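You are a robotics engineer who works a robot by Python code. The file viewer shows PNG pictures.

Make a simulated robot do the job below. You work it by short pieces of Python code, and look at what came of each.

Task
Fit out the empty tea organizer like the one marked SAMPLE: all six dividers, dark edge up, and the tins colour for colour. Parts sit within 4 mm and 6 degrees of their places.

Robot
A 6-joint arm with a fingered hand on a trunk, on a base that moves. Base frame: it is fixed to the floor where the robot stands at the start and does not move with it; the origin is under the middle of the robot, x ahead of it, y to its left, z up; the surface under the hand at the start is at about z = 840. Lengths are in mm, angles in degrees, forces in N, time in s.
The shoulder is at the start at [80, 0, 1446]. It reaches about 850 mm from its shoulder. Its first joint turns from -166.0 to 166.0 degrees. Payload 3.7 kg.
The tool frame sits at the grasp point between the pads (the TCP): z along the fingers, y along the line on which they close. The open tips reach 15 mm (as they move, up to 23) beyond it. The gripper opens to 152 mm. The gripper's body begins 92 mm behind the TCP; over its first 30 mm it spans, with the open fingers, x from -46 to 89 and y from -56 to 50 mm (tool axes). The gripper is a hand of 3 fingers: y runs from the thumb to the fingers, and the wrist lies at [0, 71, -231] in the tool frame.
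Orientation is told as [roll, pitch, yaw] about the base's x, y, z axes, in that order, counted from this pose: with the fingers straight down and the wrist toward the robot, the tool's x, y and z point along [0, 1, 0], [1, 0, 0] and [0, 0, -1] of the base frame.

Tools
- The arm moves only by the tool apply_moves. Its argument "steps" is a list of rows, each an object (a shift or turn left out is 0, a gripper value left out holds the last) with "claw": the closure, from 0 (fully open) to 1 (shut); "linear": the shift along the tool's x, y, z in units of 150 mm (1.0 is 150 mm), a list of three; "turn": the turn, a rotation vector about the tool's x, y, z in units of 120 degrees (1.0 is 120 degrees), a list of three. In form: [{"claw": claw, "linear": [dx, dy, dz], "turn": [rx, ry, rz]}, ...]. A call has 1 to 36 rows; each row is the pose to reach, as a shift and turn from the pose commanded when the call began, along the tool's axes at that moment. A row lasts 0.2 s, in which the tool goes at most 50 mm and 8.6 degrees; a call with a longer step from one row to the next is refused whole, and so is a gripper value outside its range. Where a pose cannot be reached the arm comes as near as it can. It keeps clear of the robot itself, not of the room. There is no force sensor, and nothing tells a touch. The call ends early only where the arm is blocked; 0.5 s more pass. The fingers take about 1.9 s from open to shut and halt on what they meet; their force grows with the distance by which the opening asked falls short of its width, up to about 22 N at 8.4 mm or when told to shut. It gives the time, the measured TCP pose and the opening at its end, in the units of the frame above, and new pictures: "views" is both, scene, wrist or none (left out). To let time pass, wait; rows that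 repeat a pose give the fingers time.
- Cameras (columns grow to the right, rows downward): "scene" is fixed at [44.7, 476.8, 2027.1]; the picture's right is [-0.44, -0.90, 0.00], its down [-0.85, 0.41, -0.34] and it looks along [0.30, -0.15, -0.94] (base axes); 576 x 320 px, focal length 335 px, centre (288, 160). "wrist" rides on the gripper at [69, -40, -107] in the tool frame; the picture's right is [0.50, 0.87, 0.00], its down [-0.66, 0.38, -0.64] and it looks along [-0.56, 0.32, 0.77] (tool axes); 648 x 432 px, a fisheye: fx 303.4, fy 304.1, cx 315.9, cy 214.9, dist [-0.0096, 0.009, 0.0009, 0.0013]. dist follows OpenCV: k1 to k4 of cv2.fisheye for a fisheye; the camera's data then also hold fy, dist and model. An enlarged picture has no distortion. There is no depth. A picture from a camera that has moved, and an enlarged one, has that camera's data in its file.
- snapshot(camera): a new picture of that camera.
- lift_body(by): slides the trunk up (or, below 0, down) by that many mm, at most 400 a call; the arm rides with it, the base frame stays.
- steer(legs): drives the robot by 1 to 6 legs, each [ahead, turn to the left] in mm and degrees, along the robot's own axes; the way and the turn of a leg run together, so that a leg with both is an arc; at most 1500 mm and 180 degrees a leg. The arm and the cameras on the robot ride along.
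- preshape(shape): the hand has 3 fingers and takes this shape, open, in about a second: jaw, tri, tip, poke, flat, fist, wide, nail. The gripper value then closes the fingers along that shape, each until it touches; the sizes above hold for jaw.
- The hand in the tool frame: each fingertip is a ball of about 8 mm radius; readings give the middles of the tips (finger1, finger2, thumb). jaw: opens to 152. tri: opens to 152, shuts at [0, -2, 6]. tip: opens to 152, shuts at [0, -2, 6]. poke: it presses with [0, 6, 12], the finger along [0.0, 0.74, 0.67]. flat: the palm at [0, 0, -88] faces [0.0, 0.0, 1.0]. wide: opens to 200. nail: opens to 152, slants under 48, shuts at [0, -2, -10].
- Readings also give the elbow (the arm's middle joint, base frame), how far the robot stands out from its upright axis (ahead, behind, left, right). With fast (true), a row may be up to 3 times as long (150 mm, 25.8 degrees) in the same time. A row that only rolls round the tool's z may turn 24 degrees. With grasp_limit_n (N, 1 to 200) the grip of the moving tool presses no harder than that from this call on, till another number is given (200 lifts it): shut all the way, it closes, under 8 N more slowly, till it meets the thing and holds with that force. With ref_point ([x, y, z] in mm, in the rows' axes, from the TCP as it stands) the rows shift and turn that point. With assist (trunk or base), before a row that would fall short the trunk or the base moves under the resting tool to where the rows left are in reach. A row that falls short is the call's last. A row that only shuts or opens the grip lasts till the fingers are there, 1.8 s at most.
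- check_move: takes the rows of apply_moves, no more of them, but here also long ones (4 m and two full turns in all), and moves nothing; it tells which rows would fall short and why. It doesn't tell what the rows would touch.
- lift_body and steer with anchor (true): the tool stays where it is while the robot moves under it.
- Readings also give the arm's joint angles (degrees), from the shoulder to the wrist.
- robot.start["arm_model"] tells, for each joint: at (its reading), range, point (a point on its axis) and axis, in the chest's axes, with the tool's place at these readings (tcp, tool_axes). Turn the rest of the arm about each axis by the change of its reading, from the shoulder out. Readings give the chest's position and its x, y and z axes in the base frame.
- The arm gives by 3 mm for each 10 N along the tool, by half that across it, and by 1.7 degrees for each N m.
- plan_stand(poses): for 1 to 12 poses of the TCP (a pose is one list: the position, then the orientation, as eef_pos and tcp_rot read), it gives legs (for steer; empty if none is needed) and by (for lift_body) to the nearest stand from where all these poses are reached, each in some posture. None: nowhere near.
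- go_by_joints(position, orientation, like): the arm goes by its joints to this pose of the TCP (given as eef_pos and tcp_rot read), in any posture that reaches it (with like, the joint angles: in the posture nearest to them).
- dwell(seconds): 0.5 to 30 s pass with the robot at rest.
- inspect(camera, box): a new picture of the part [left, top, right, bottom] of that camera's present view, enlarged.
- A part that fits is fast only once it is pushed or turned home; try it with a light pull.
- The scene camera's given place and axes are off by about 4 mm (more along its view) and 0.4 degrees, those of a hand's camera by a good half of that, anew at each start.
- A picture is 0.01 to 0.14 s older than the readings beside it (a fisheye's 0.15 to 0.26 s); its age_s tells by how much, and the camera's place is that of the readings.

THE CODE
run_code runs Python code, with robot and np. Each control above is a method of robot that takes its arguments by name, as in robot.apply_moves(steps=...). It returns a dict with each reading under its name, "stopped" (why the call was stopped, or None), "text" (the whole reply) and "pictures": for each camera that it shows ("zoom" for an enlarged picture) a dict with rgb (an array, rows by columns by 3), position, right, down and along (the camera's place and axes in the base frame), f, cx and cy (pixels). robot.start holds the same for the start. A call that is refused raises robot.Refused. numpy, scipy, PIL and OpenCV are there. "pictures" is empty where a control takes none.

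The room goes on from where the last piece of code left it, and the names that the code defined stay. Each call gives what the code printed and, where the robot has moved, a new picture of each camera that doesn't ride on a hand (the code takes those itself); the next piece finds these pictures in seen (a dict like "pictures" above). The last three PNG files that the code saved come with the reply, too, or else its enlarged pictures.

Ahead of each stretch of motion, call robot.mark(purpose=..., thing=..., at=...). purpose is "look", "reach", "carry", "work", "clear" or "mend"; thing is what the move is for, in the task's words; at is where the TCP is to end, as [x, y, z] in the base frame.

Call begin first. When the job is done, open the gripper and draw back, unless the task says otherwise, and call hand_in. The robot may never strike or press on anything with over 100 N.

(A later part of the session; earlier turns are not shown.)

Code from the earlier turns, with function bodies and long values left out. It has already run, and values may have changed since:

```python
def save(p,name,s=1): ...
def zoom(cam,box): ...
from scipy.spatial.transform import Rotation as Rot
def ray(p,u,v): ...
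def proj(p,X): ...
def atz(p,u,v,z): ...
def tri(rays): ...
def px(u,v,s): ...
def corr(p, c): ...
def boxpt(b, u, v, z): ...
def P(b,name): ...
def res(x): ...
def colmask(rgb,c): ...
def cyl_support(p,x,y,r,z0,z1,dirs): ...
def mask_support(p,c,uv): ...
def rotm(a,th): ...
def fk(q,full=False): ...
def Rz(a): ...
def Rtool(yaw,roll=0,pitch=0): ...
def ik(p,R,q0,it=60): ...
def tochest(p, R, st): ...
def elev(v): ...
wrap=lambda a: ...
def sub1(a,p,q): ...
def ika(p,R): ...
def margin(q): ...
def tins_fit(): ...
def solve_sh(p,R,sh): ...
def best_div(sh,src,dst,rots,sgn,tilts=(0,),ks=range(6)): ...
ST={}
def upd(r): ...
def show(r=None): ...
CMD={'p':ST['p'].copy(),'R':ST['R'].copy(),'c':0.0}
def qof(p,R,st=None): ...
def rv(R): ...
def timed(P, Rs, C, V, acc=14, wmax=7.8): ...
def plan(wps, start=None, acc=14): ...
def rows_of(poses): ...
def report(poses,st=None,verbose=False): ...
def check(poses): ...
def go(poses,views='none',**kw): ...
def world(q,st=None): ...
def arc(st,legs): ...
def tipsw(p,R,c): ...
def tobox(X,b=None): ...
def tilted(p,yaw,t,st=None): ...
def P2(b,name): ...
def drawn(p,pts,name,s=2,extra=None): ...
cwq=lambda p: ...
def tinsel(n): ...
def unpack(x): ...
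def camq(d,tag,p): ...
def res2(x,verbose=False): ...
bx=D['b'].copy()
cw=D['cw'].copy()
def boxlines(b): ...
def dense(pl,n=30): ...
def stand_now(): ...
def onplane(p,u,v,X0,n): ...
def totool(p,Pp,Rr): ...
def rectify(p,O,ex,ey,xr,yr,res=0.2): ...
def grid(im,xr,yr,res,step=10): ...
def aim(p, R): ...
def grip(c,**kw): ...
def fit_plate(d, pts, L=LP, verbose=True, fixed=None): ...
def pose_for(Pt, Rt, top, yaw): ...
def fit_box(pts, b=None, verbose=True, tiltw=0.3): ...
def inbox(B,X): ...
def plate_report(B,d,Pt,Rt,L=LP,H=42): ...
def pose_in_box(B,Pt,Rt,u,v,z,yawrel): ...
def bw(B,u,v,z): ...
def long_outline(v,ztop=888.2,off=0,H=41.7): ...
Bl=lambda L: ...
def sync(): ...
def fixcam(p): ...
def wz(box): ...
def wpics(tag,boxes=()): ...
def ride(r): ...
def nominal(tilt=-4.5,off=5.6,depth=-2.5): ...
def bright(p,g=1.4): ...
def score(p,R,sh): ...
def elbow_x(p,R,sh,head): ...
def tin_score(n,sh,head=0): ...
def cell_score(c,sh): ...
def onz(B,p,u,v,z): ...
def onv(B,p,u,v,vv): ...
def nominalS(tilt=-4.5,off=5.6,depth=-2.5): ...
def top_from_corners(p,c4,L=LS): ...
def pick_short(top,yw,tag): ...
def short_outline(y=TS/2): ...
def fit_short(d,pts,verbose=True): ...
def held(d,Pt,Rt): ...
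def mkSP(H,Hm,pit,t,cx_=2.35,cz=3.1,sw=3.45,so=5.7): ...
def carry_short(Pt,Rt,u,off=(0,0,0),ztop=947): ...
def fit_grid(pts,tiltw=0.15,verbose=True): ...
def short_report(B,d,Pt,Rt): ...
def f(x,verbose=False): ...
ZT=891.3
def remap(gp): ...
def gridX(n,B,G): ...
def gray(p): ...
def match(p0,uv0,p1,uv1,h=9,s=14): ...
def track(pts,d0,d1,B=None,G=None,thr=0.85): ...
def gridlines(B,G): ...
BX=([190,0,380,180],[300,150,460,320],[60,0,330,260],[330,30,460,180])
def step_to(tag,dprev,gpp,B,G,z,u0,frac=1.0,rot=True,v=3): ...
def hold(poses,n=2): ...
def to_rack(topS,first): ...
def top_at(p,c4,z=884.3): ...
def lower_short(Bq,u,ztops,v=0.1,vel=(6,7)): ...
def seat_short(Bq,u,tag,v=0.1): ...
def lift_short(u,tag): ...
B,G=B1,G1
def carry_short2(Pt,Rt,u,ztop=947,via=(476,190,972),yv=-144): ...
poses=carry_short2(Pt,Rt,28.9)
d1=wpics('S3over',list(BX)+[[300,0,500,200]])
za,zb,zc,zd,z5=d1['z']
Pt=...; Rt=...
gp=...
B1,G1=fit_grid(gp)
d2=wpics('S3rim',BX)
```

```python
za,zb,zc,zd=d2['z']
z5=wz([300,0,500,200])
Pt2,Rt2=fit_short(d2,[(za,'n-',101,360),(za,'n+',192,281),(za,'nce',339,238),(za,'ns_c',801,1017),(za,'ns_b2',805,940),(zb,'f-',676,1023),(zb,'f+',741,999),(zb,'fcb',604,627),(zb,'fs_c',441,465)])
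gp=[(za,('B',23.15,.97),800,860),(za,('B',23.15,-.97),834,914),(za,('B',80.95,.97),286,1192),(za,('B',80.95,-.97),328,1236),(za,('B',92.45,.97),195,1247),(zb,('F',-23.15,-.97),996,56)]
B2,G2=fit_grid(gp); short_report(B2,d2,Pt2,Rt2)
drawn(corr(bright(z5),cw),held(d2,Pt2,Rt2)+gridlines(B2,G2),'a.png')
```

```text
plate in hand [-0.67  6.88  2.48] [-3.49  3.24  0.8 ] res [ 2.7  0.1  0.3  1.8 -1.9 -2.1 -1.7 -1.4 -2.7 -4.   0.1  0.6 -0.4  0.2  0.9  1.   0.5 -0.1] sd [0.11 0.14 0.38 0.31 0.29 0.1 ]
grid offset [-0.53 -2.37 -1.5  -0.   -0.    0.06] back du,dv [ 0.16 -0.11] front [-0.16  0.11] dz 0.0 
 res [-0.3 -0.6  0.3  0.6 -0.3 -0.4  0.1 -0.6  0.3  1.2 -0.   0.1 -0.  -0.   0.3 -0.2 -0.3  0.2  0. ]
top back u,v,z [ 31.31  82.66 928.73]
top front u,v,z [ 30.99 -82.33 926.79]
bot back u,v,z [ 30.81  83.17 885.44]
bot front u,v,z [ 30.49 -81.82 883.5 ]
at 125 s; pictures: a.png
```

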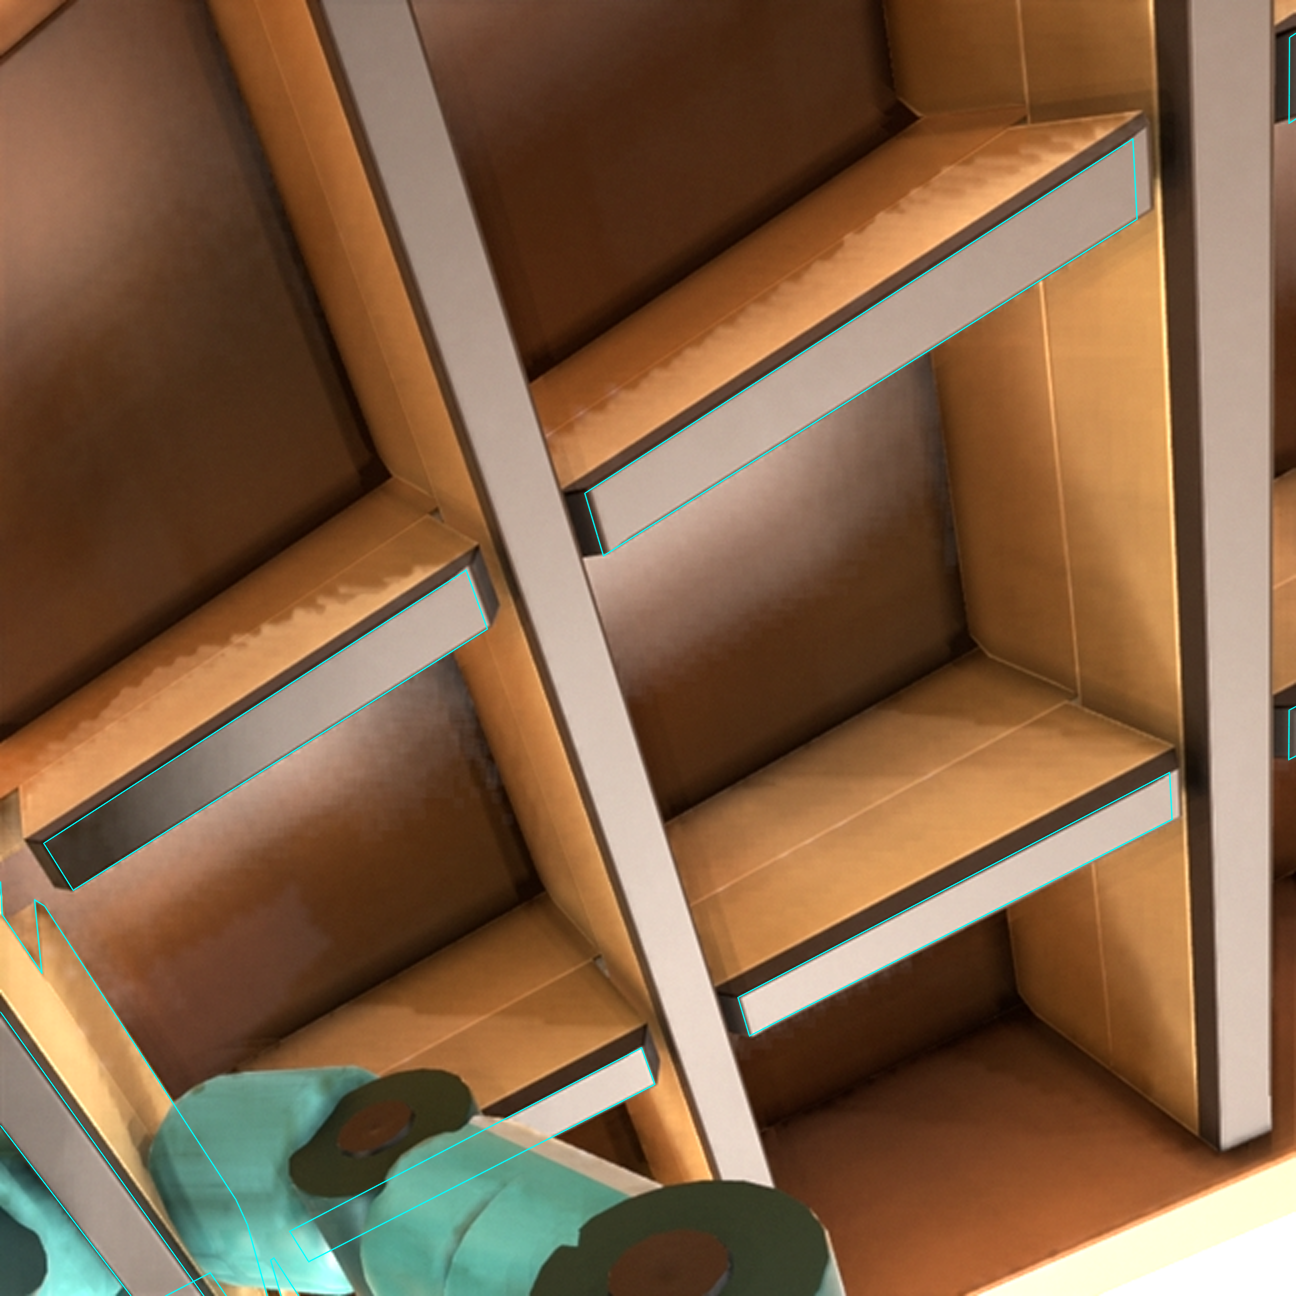

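```python
Pt=(Pt+Pt2)/2; Rt=Rt@Rot.from_rotvec(Rot.from_matrix(Rt.T@Rt2).as_rotvec()/2).as_matrix()
B1,G1=B2,G2
def seat_short(Bq,u,tag,v=0.1):
    p1,R=pose_in_box(Bq,Pt,Rt,u,v,921,-90)
    p,R=pose_in_box(Bq,Pt,Rt,u,v,899.5,-90)
    r=go(plan([dict(p=p1,R=R,v=4,r=2),dict(p=p,R=R,v=6)]))
    if np.abs(ST['p']-CMD['p']).max()>3.5: print('resistance'); return wpics(tag,BX)
    pr=p+[0,0,2]
    robot.mark(purpose='clear',thing='short divider',at=pr.tolist())
    r=go([(p,R,0.95),(pr,R,0.90),(pr,R,0.90)])
    d=wpics(tag,BX)
    for i,nm in enumerate(['a.png','b.png']):
        drawn(corr(bright(d['z'][i]),cw),gridlines(Bq,G1)+[dense(np.array([bw(Bq,u+a*2.95,s*82.5,ZT) for a,s in[(1,1),(1,-1),(-1,-1),(-1,1),(1,1)]]),4)],nm)
    return d
d3=seat_short(B1,28.9,'S3done',v=0.0)
```

```text
err [ 0.5 -0.6 -1.1] [-0.02  0.12  0.1 ]
t 126.3 pos [542.0, -39.8, 893.5] rot [1.8, -4.5, -165.3] w 5.8 stopped None
 q [95.8, 24.5, 0.0, 81.6, 29.6, -86.0, 122.1] base [133.3, 205.2, 49.9] chest [133.3, 204.0, 1386.9]
 tips [[12.1, 7.2, 6.0], [-6.4, 2.7, 5.5], [-0.6, -6.3, 4.4]]
err [ 0.4 -1.9 -1.1] [-0.09 -0.01  0.01]
t 127.4 pos [541.9, -41.1, 895.5] rot [1.9, -4.4, -165.4] w 17.4 stopped None
 q [95.7, 24.5, 0.0, 82.3, 29.6, -86.4, 122.5] base [133.3, 205.2, 49.9] chest [133.4, 203.8, 1386.9]
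 tips [[14.4, 7.5, 6.1], [-12.9, 7.3, 5.5], [-0.4, -15.8, 6.0]]
at 127 s; pictures: scene, a.png, b.png
```

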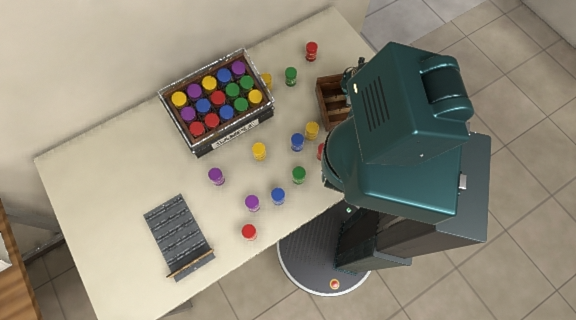

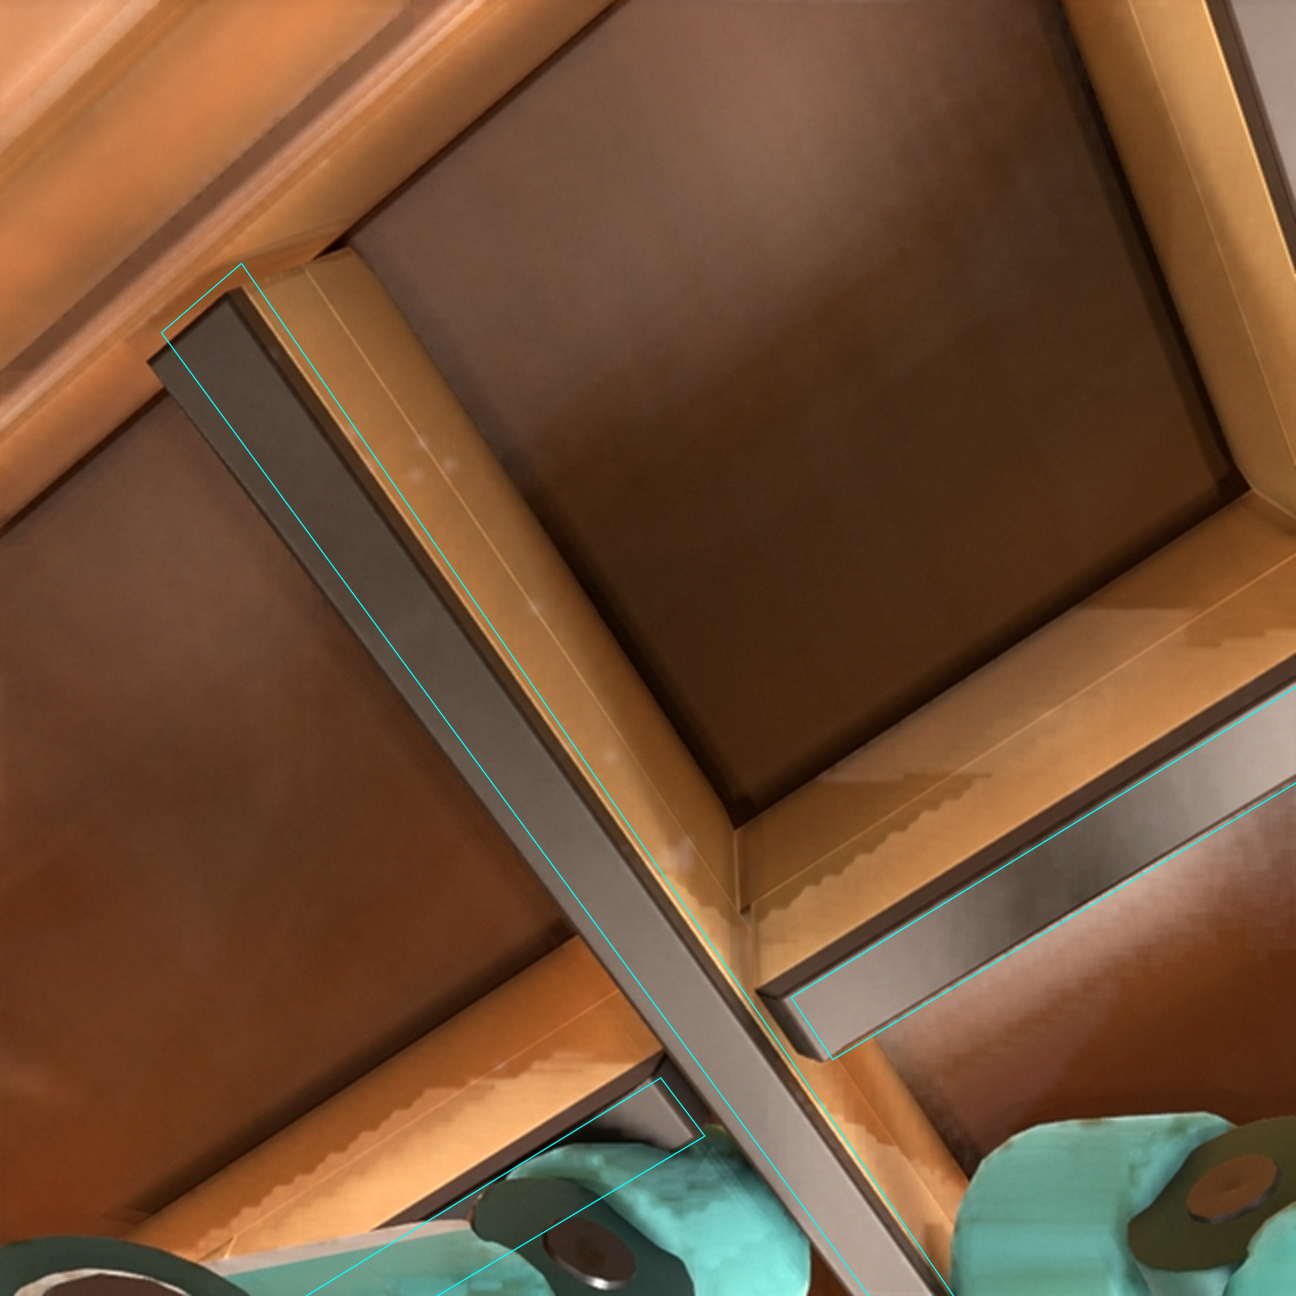

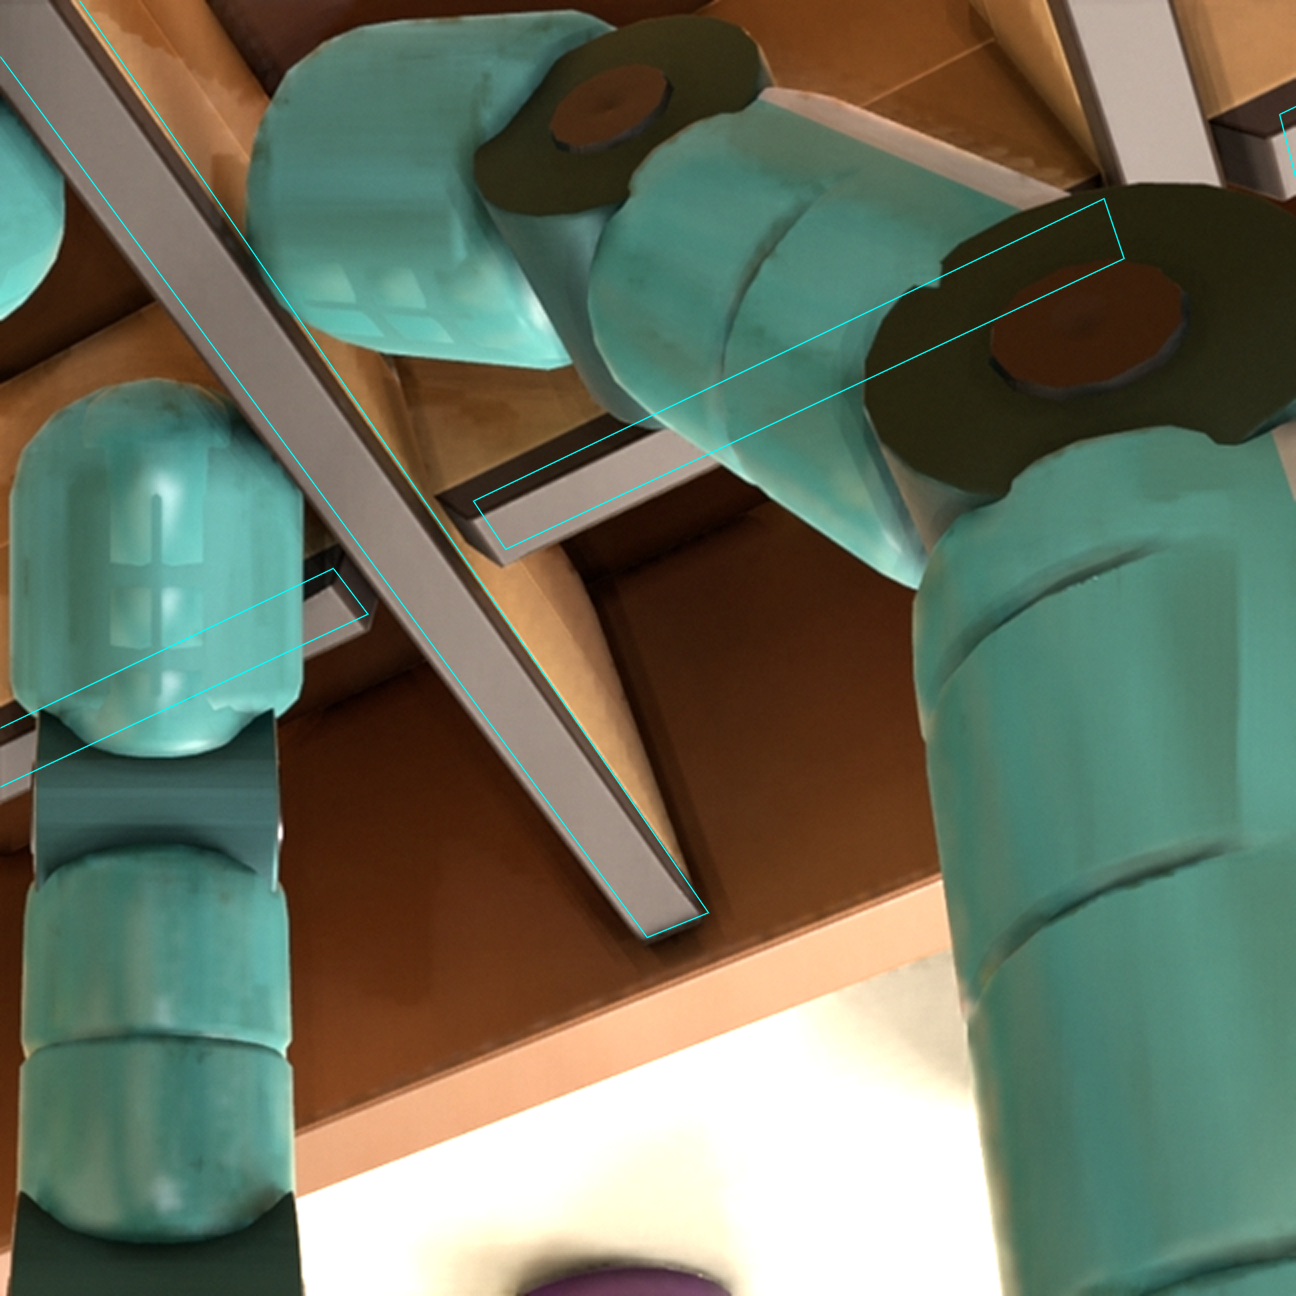

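```python
topS=np.array([241,742,884.8])
pg,poses=to_rack(topS,[dict(p=[476,190,965],yaw=-144,r=90)])
report(poses); check(poses)
robot.mark(purpose='reach',thing='short divider',at=pg.tolist())
r=go(poses)
d=wpics('S4pre',([130,0,560,330],))
drawn(corr(bright(d['z'][0],1.2),cw),[np.array([topS+Rz(6.9)@[a*2.95,s*82.5,0] for a,s in[(1,1),(1,-1),(-1,-1),(-1,1),(1,1)]])],'a.png')
```

```text
rows 26 joint margins [ 68.  65.  14. 128.   8.  29.] max step 9.3
every row is in reach
fingertips at the last pose, as now bent (base frame): [[252.0, 743.0, 913.0], [230.0, 727.0, 913.0], [226.0, 754.0, 911.0]]
err [ 1.1  0.8 -1.3] [-0.12 -0.09 -0.12]
t 132.7 pos [236.8, 742.2, 916.6] rot [3.9, -2.4, -53.4] w 25.8 stopped None
 q [-29.6, 23.4, 0.0, 87.9, 24.6, -82.0, 134.6] base [133.3, 205.2, 49.9] chest [134.1, 203.7, 1387.1]
 tips [[17.5, 10.4, 5.9], [-18.0, 9.9, 6.2], [-0.1, -21.1, 5.5]]
at 133 s; pictures: scene, a.png
```

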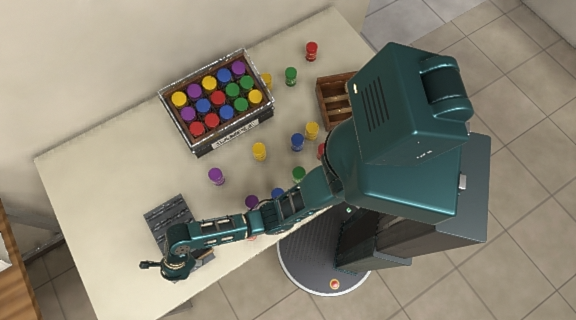

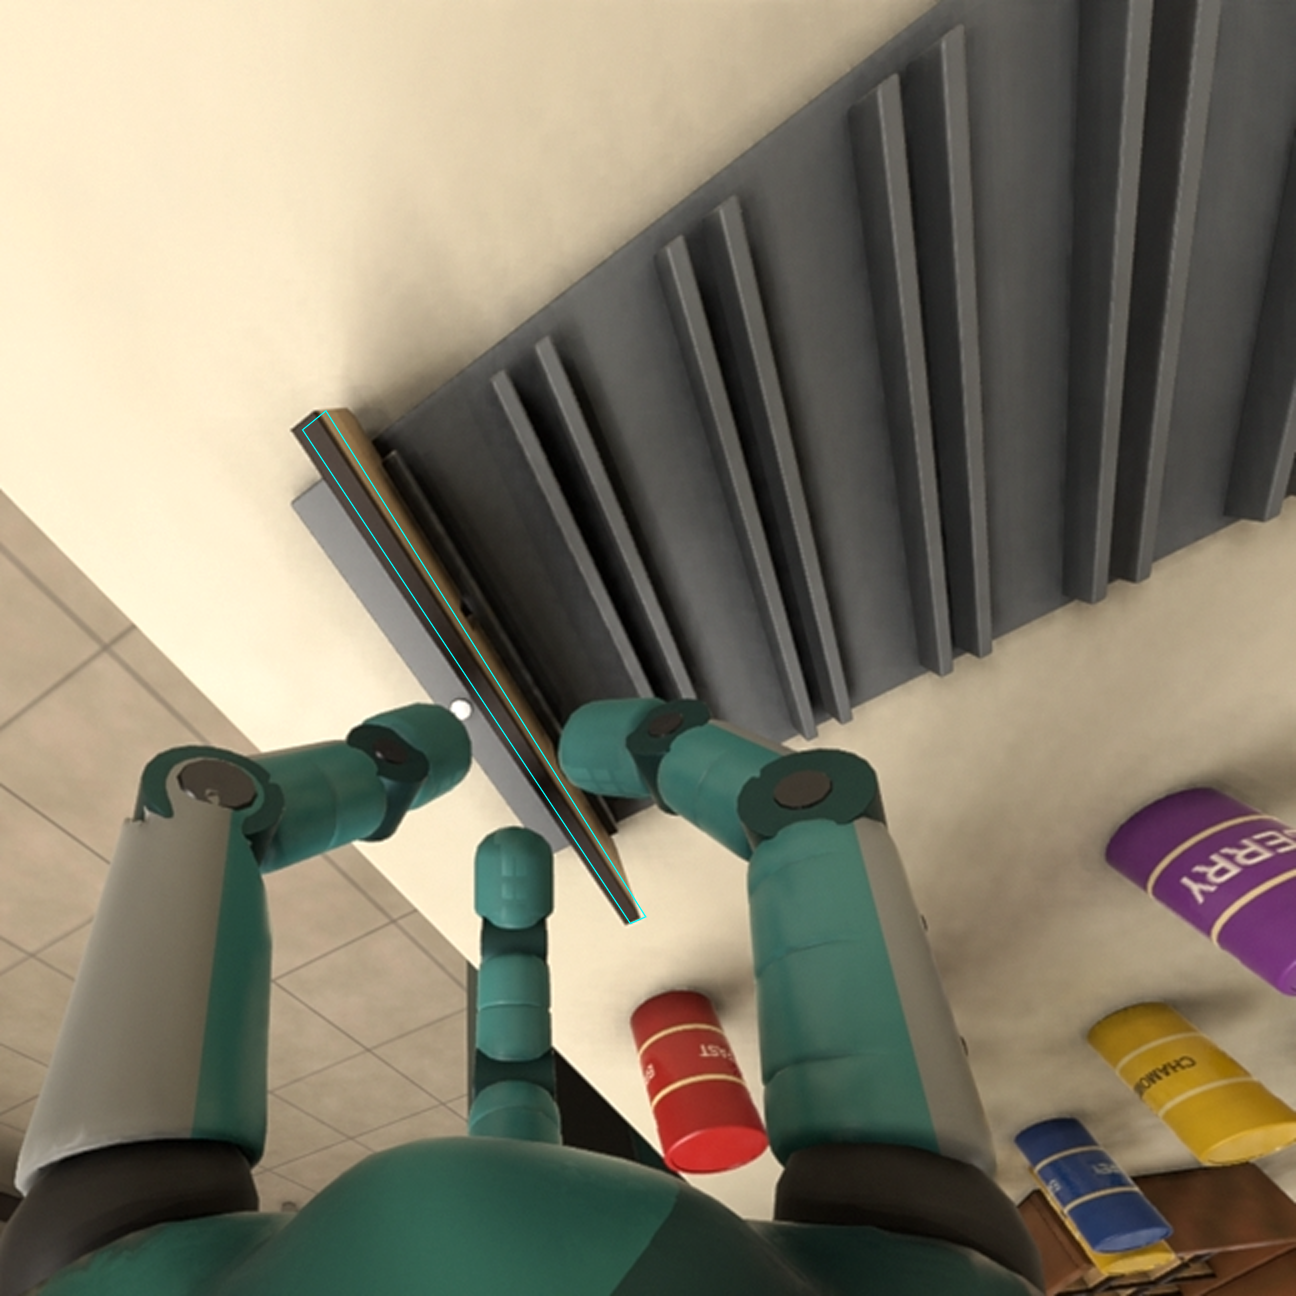

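```python
top,yw=top_at(d['z'][0],[(291,430),(316,411),(626,925),(641,918)])
top[2]=885.5
d=pick_short(top,yw,'S4')
d=lift_short(86.7,'S4up')
```

```text
mid [239.22 741.97 884.3 ] yaw 6.96 len 166.6
rows 5 joint margins [134.  88.  60. 139.  34.  38.] max step 2.0
err [ 0.3 -1.  -2. ] [0.06 0.17 0.11]
t 135.2 pos [234.2, 740.3, 880.6] rot [3.8, -2.1, -53.0] w 2.8 stopped None
 q [-29.9, 22.3, 0.0, 81.8, 25.3, -75.6, 131.4] base [133.3, 205.2, 49.9] chest [134.0, 203.7, 1387.1]
 tips [[14.8, 7.2, 7.0], [-9.1, 5.1, 6.1], [0.3, -7.7, 6.1]]
err [-1.3  0.8 -1.3] [0.04 0.03 0.21]
t 136.8 pos [242.6, 728.1, 964.7] rot [3.9, -2.2, -52.9] w 4.7 stopped None
 q [-28.4, 24.0, 0.0, 97.9, 25.3, -92.2, 137.6] base [133.3, 205.2, 49.9] chest [134.1, 203.5, 1387.1]
 tips [[12.0, 6.2, 5.9], [-6.0, 3.8, 4.3], [-0.1, -5.9, 5.0]]
at 137 s; pictures: scene, a.png, b.png
```

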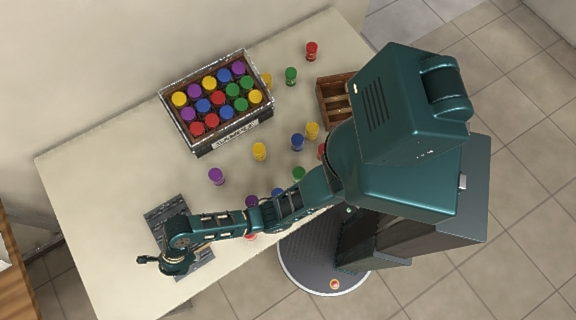

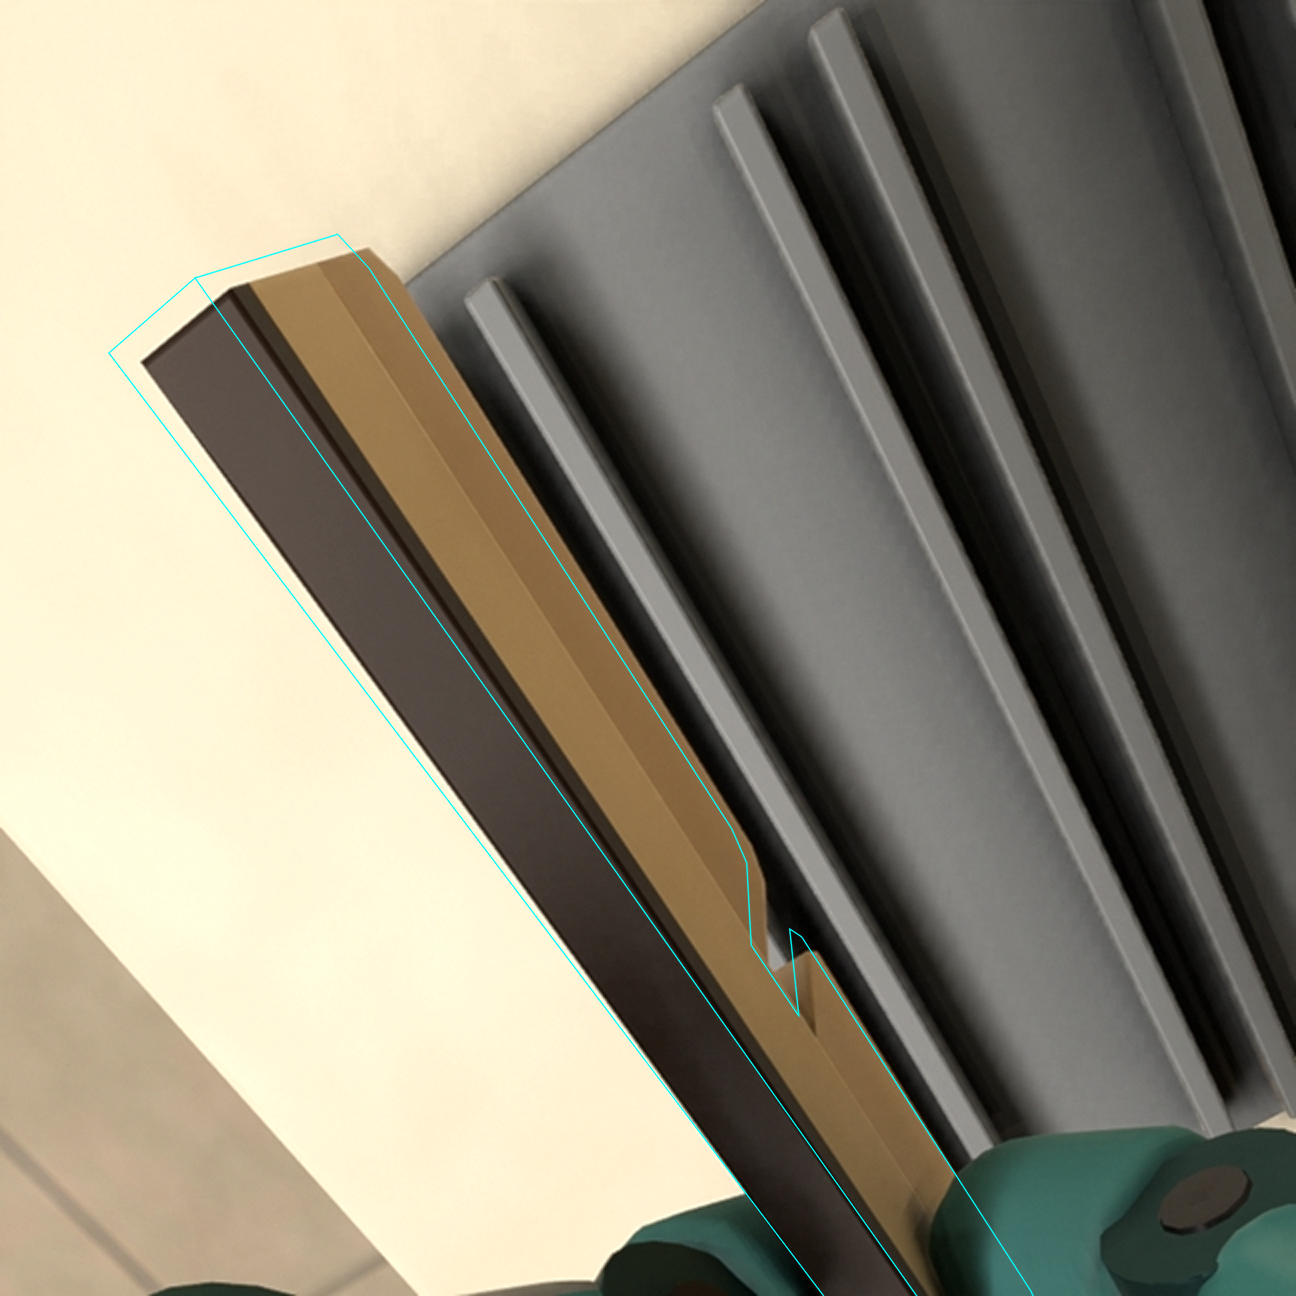

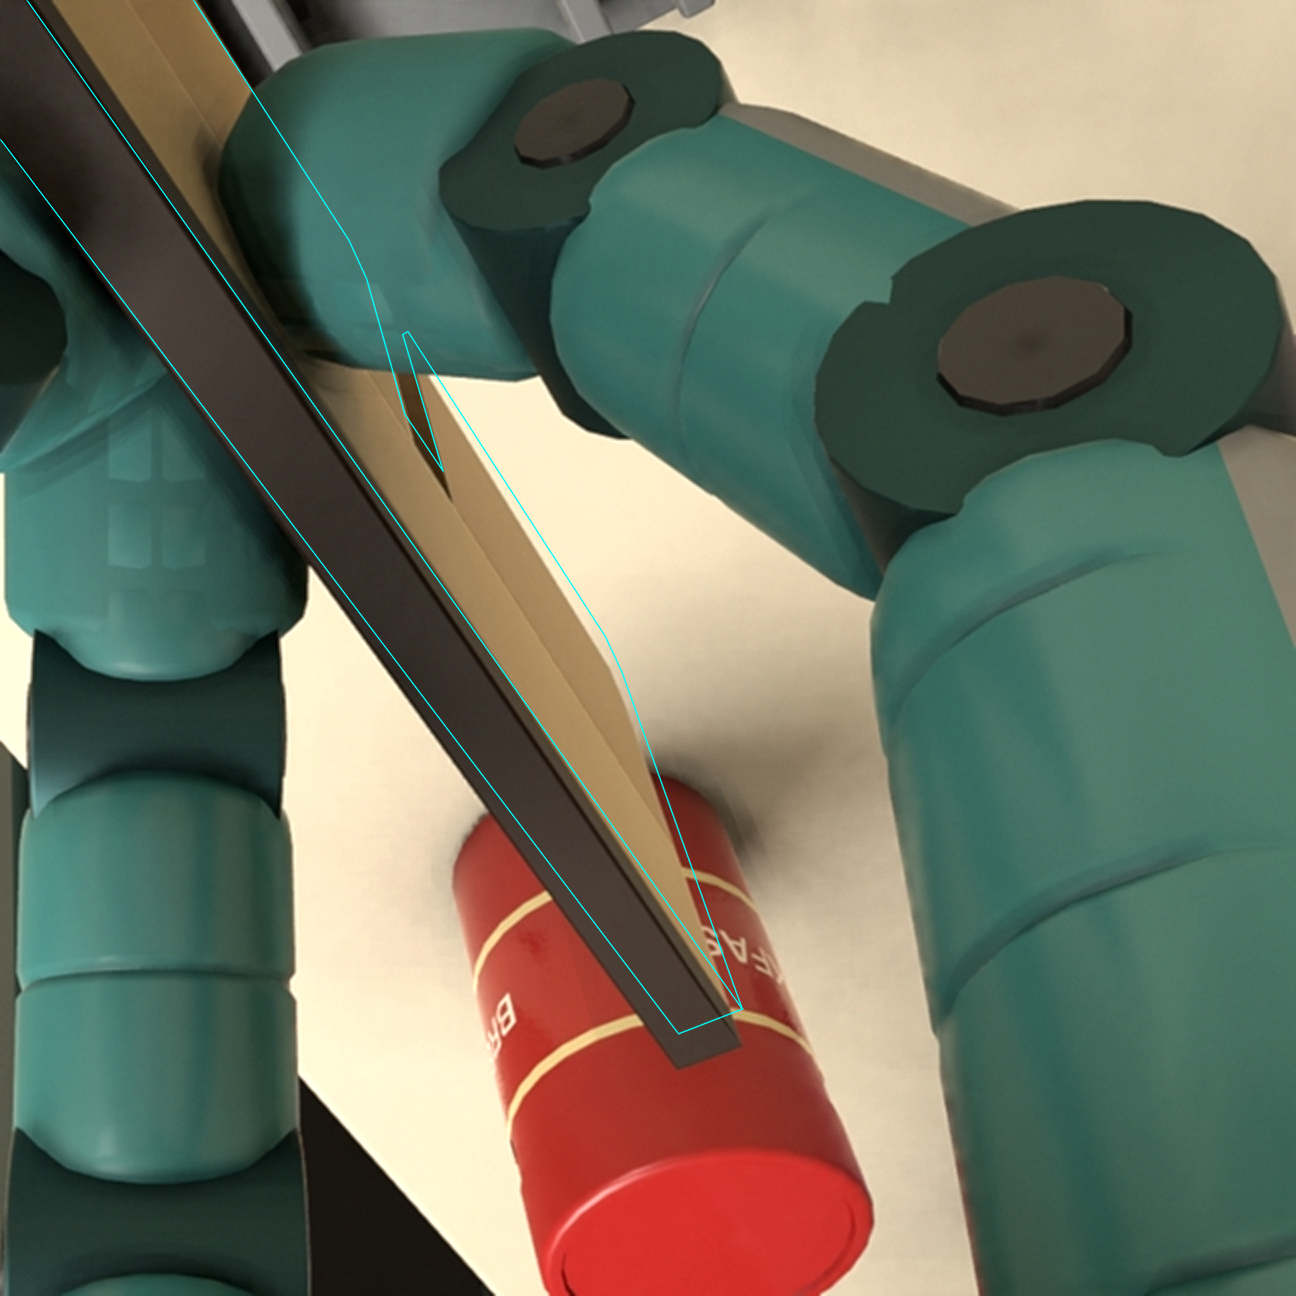

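```python
za,zb=d['z']
Pt,Rt=fit_short(d,[(za,'n-',141,362),(za,'n+',232,288),(za,'nce',370,248),(za,'ncb',400,278),(za,'ns_c',816,1036),(za,'ns_b2',819,955),(zb,'f-',677,1069),(zb,'f+',742,1045),(zb,'fcb',608,670),(zb,'fs_c',452,500)])
B=(np.array([bx[0]-0.2,bx[1]-1.8,889.0]),Rz(bx[2]+0.0))
poses=carry_short2(Pt,Rt,86.7,via=(470,240,974),yv=-136)
```

```text
plate in hand [0.52 7.21 4.55] [-3.55  2.28 -0.22] res [ 1.   0.2  0.   0.4  0.3 -0.3 -0.8 -0.2 -0.4 -0.9 -1.1 -1.1  0.1  0.4  0.1  0.4  0.5 -0.3 -0.2  0.4] sd [0.07 0.09 0.18 0.17 0.13 0.05]
[557.84  17.   941.  ] [   1.93   -3.75 -164.56]
rows 24 joint margins [ 75.  65.  11. 130.   7.  29.] max step 9.2
[925. 925. 926. 926. 927. 928. 929. 929. 930. 930. 931. 931. 932. 932. 933. 934. 935. 935. 936. 928. 912. 903. 903. 903.]
[[249.0, -204.0, 932.0], [332.0, -62.0, 939.0]]
[[217.0, -188.0, 933.0], [285.0, -38.0, 939.0]]
[[187.0, -168.0, 934.0], [240.0, -12.0, 938.0]]
[[158.0, -145.0, 935.0], [197.0, 15.0, 938.0]]
[[130.0, -121.0, 935.0], [154.0, 42.0, 937.0]]
[[103.0, -98.0, 936.0], [113.0, 66.0, 937.0]]
[[86.0, -84.0, 928.0], [87.0, 81.0, 928.0]]
[[85.0, -82.0, 912.0], [85.0, 83.0, 912.0]]
[[85.0, -82.0, 903.0], [85.0, 83.0, 903.0]]
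every row is in reach
fingertips at the last pose, as now bent (base frame): [[554.0, 3.0, 886.0], [553.0, 21.0, 886.0], [563.0, 18.0, 886.0]]
at 137 s; pictures: scene
```

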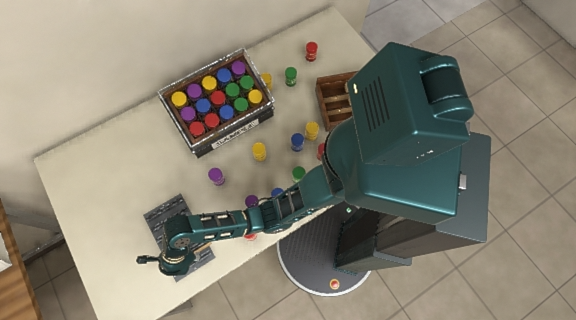

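```python
r=go(poses)
d1=wpics('S4over',list(BX)+[[300,0,500,200]])
short_report(B,d1,Pt,Rt)
G=np.array([0,-.5,0,.5,0])
for i,nm in zip([0,1,4],['a.png','b.png','c.png']):
    drawn(corr(bright(d1['z'][i]),cw),held(d1,Pt,Rt)+gridlines(B,G),nm)
```

```text
err [-1.4 -0.5 -2.1] [0.08 0.18 0.15]
t 141.6 pos [556.4, 16.5, 938.9] rot [1.8, -3.9, -164.4] w 4.7 stopped None
 q [88.9, 21.9, 0.0, 96.1, 27.7, -93.3, 132.5] base [133.3, 205.2, 49.9] chest [134.4, 203.2, 1387.1]
 tips [[12.0, 6.2, 5.9], [-6.0, 2.9, 4.7], [-0.1, -5.9, 5.0]]
top back u,v,z [ 86.7  82.6 947. ]
top front u,v,z [ 86.7 -82.4 947. ]
bot back u,v,z [ 86.7  82.6 903.7]
bot front u,v,z [ 86.7 -82.4 903.7]
at 142 s; pictures: scene, a.png, b.png, c.png
```

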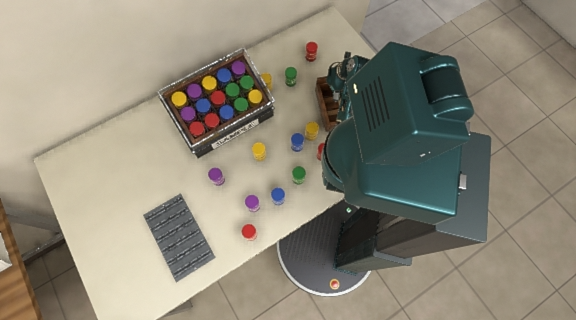

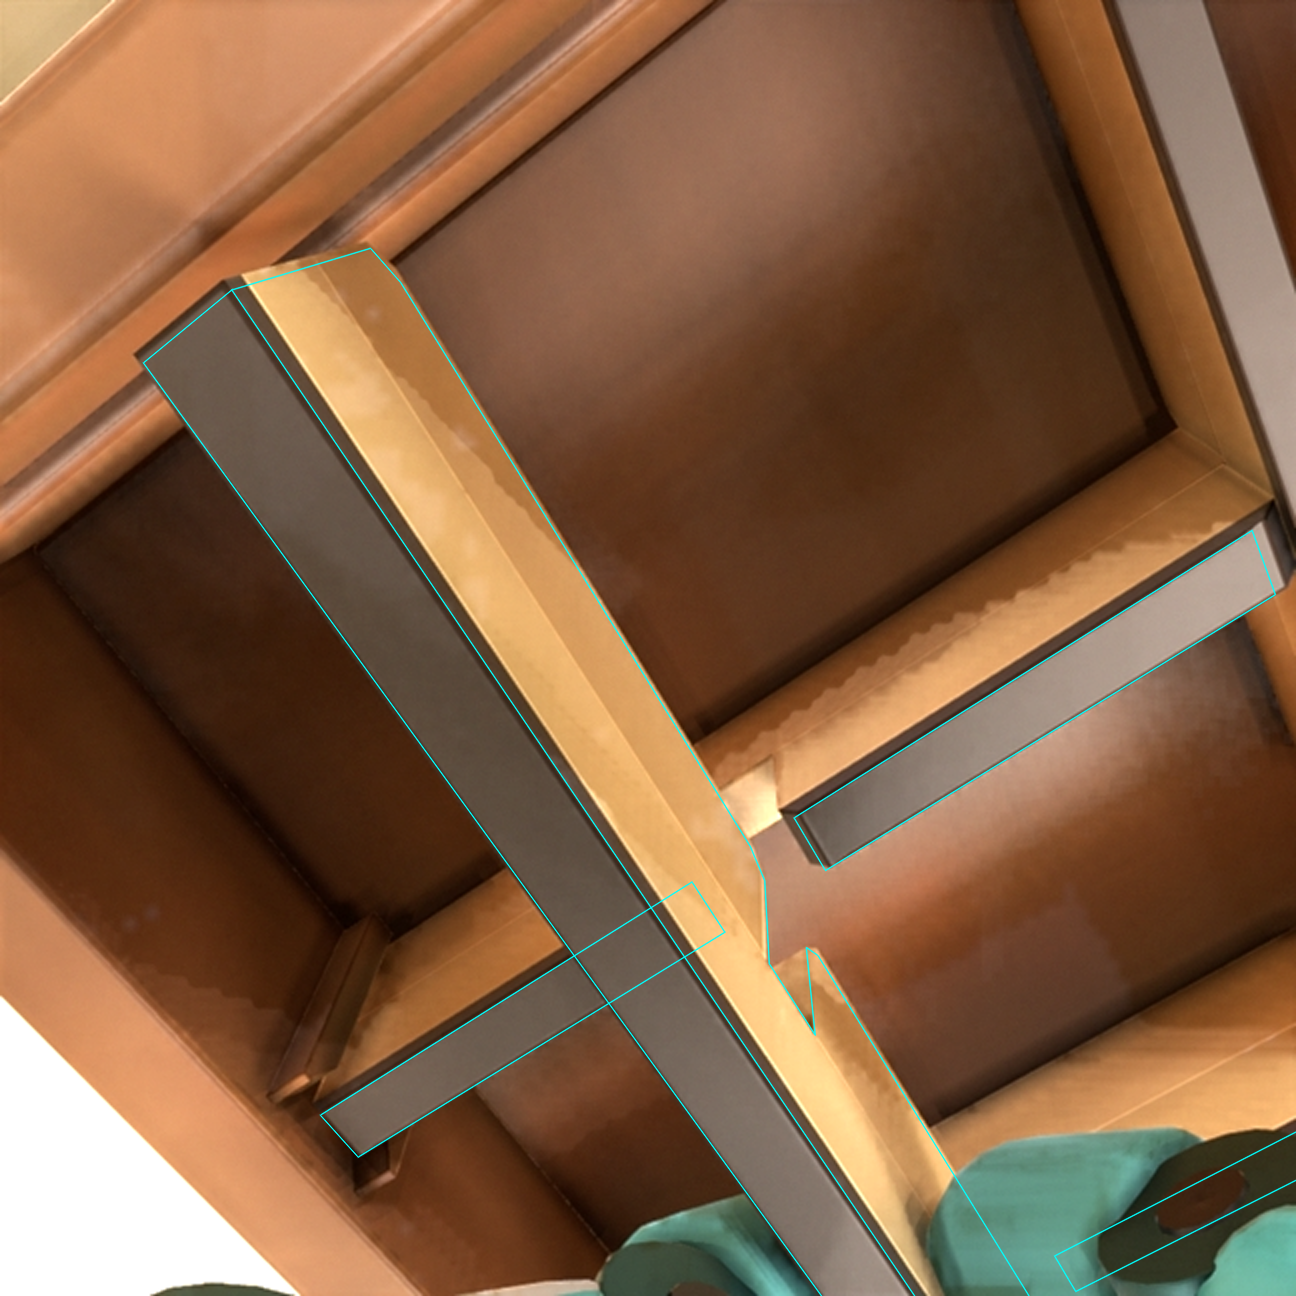

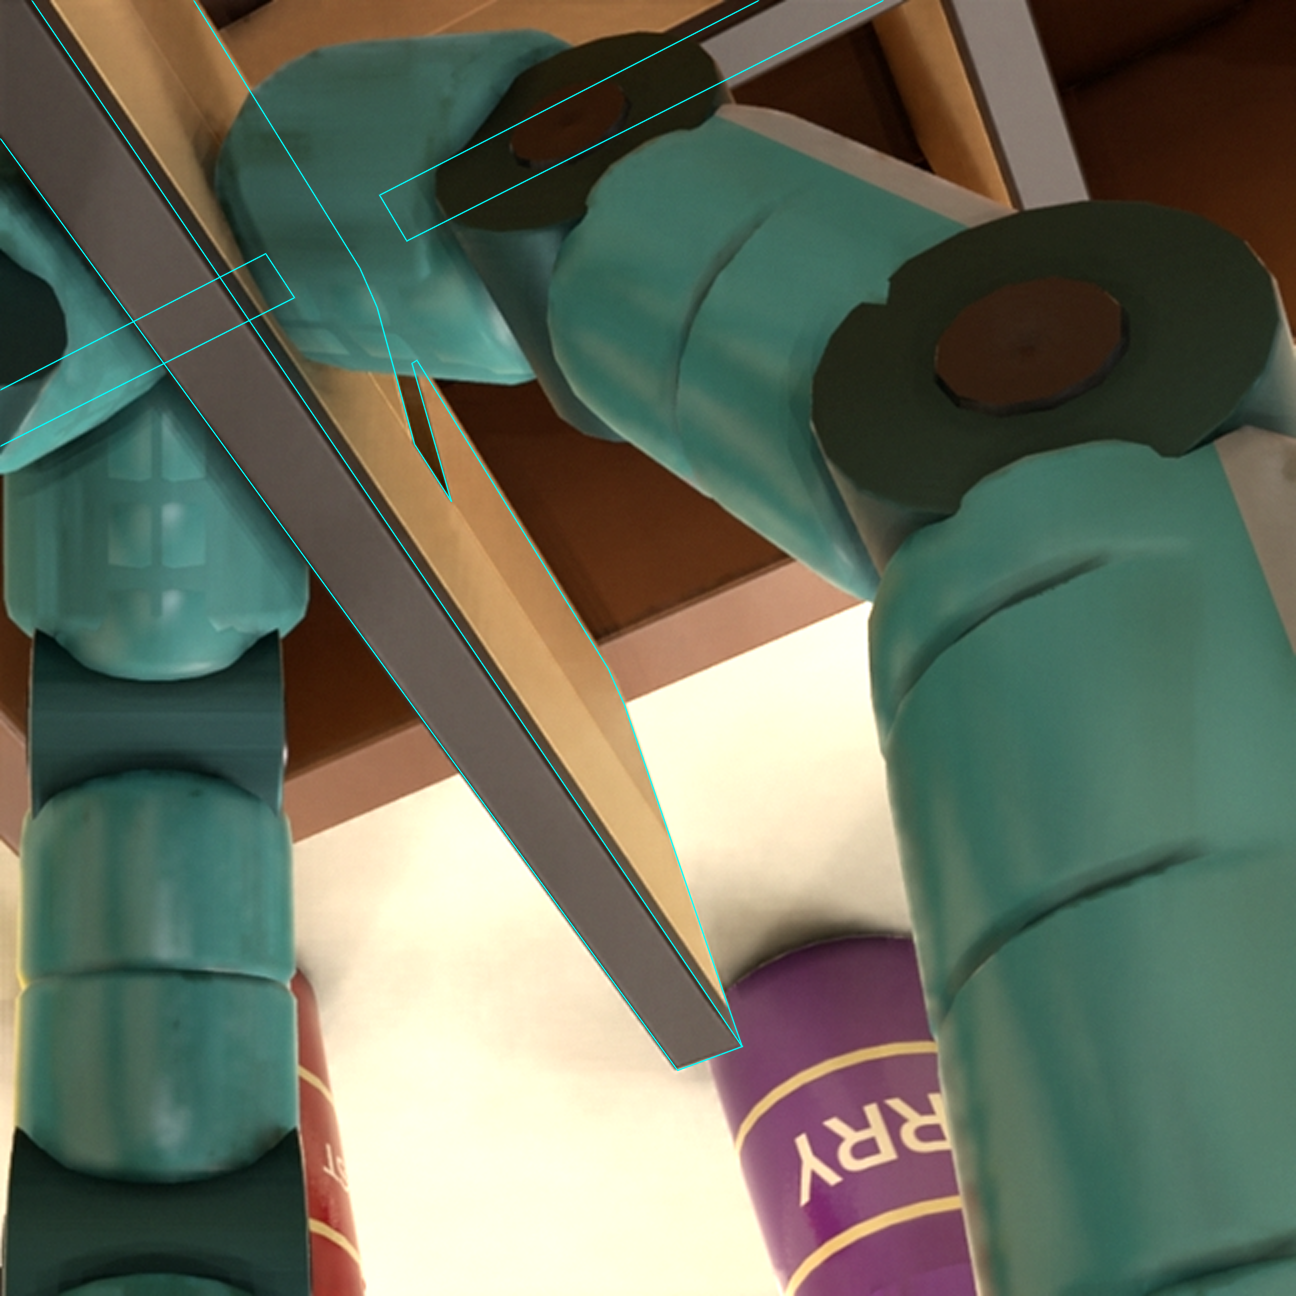

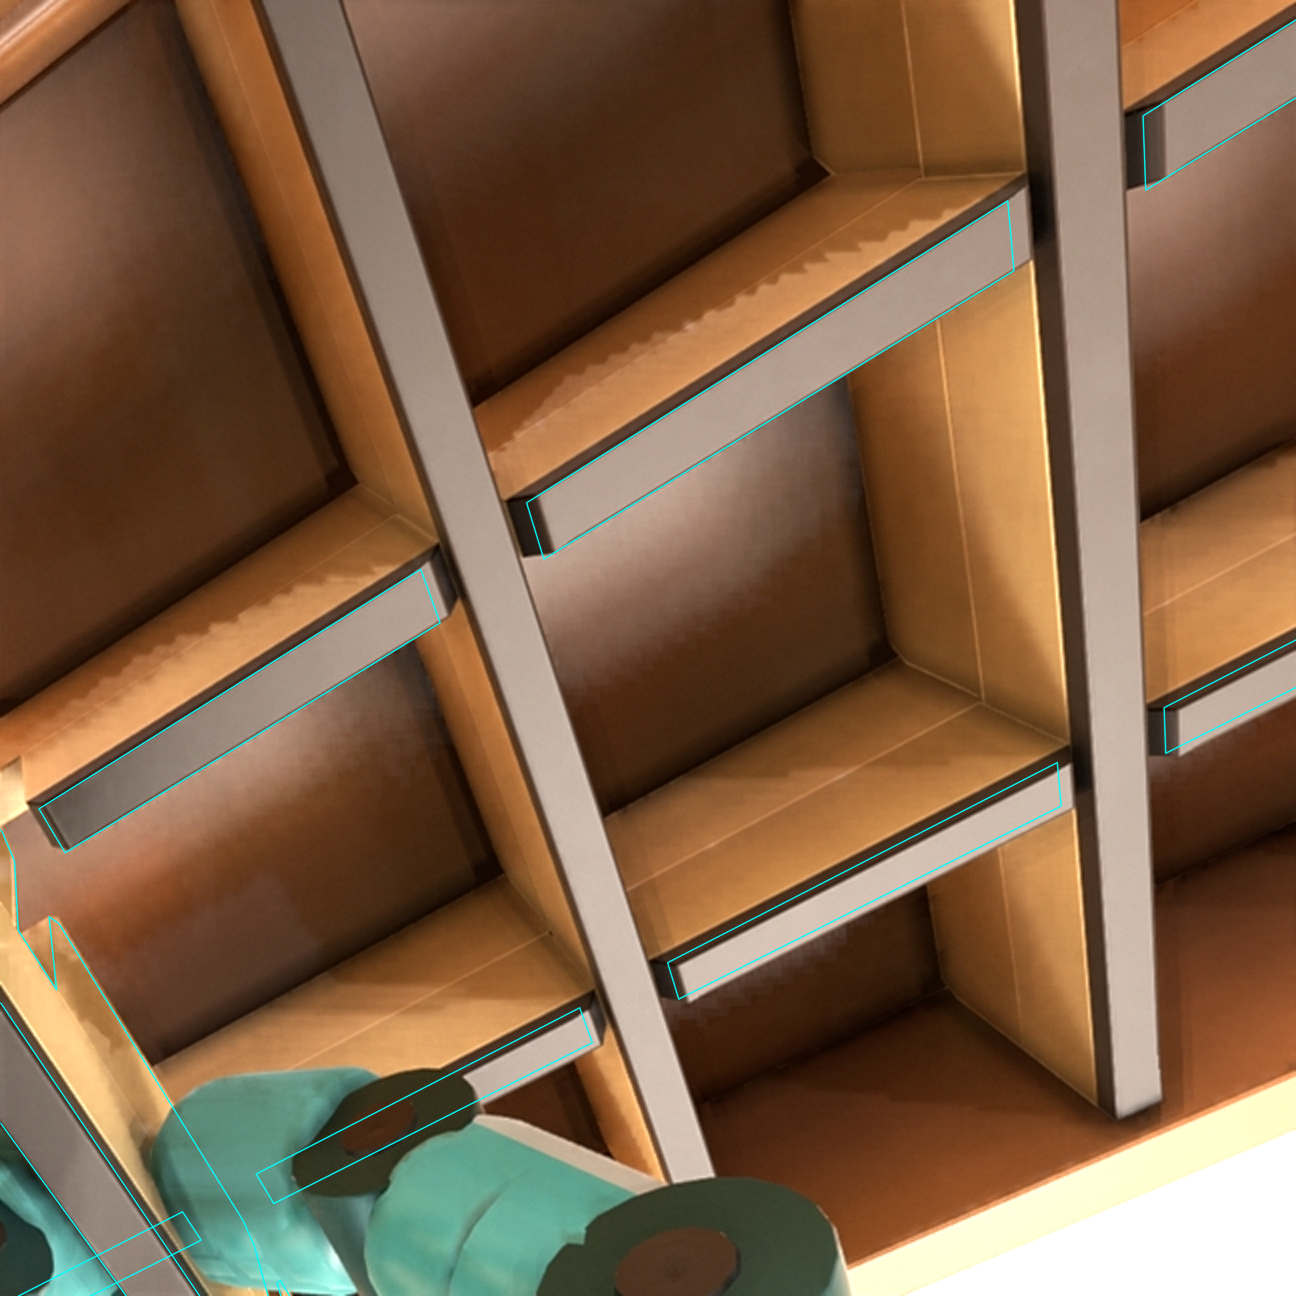

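```python
za,zb,zc,zd,z5=d1['z']
Pt,Rt=fit_short(d1,[(za,'n-',133,355),(za,'n+',224,280),(za,'nce',367,242),(za,'ns_c',815,1034),(za,'ns_b2',817,952),(zb,'f-',676,1068),(zb,'f+',741,1044),(zb,'fcb',608,669),(zb,'fs_c',451,499)])
gp=[(za,('B',34.65,.97),1263,522),(za,('B',34.65,-.97),1286,585),(za,('B',80.95,.97),802,816),(za,('B',80.95,-.97),833,865),(za,('B',138.67,.97),327,1114),(za,('B',138.67,-.97),364,1154),
(z5,('B',23.15,.97),535,498),(z5,('B',23.15,-.97),552,552),(z5,('B',-34.65,.97),1163,103),(z5,('B',-34.65,-.97),1166,177),
(z5,('F',34.65,.97),587,1009),(z5,('F',34.65,-.97),599,1044),(z5,('F',23.15,.97),675,965),(z5,('F',23.15,-.97),687,1000),(z5,('F',-34.65,.97),1177,708),(z5,('F',-34.65,-.97),1179,753)]
B1,G1=fit_grid(gp); short_report(B1,d1,Pt,Rt)
```

```text
plate in hand [0.15 7.22 4.82] [-3.45  2.33 -0.22] res [ 1.   0.2  0.2  0.6 -0.4 -0.8 -1.  -1.2 -1.  -1.1  0.1  0.7  0.2  0.8  0.4 -0.6 -0.3  0.1] sd [0.08 0.1  0.23 0.19 0.17 0.07]
grid offset [-0.33 -2.58  0.02 -0.25  0.03  0.15] back du,dv [-0.19 -0.25] front [0.2  0.25] dz 0.01 
 res [ 0.   0.5  0.2  1.4 -0.3 -1.2 -0.   0.8 -0.5 -0.6 -0.   0.4  1.  -1.3  1.1  0.3 -0.3 -0.6 -0.7  0.1  0.1  0.2  0.4  0.2  0.3 -0.5 -0.1  0.3 -0.1 -0.3 -0.4
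  0.1 -1.7  0.2 -0.3 -0.4  0.3  0.4  0. ]
top back u,v,z [ 87.05  83.17 946.65]
top front u,v,z [ 87.45 -81.83 946.6 ]
bot back u,v,z [ 87.16  83.18 903.35]
bot front u,v,z [ 87.57 -81.82 903.3 ]
at 142 s; pictures: none, as the robot has not moved
```

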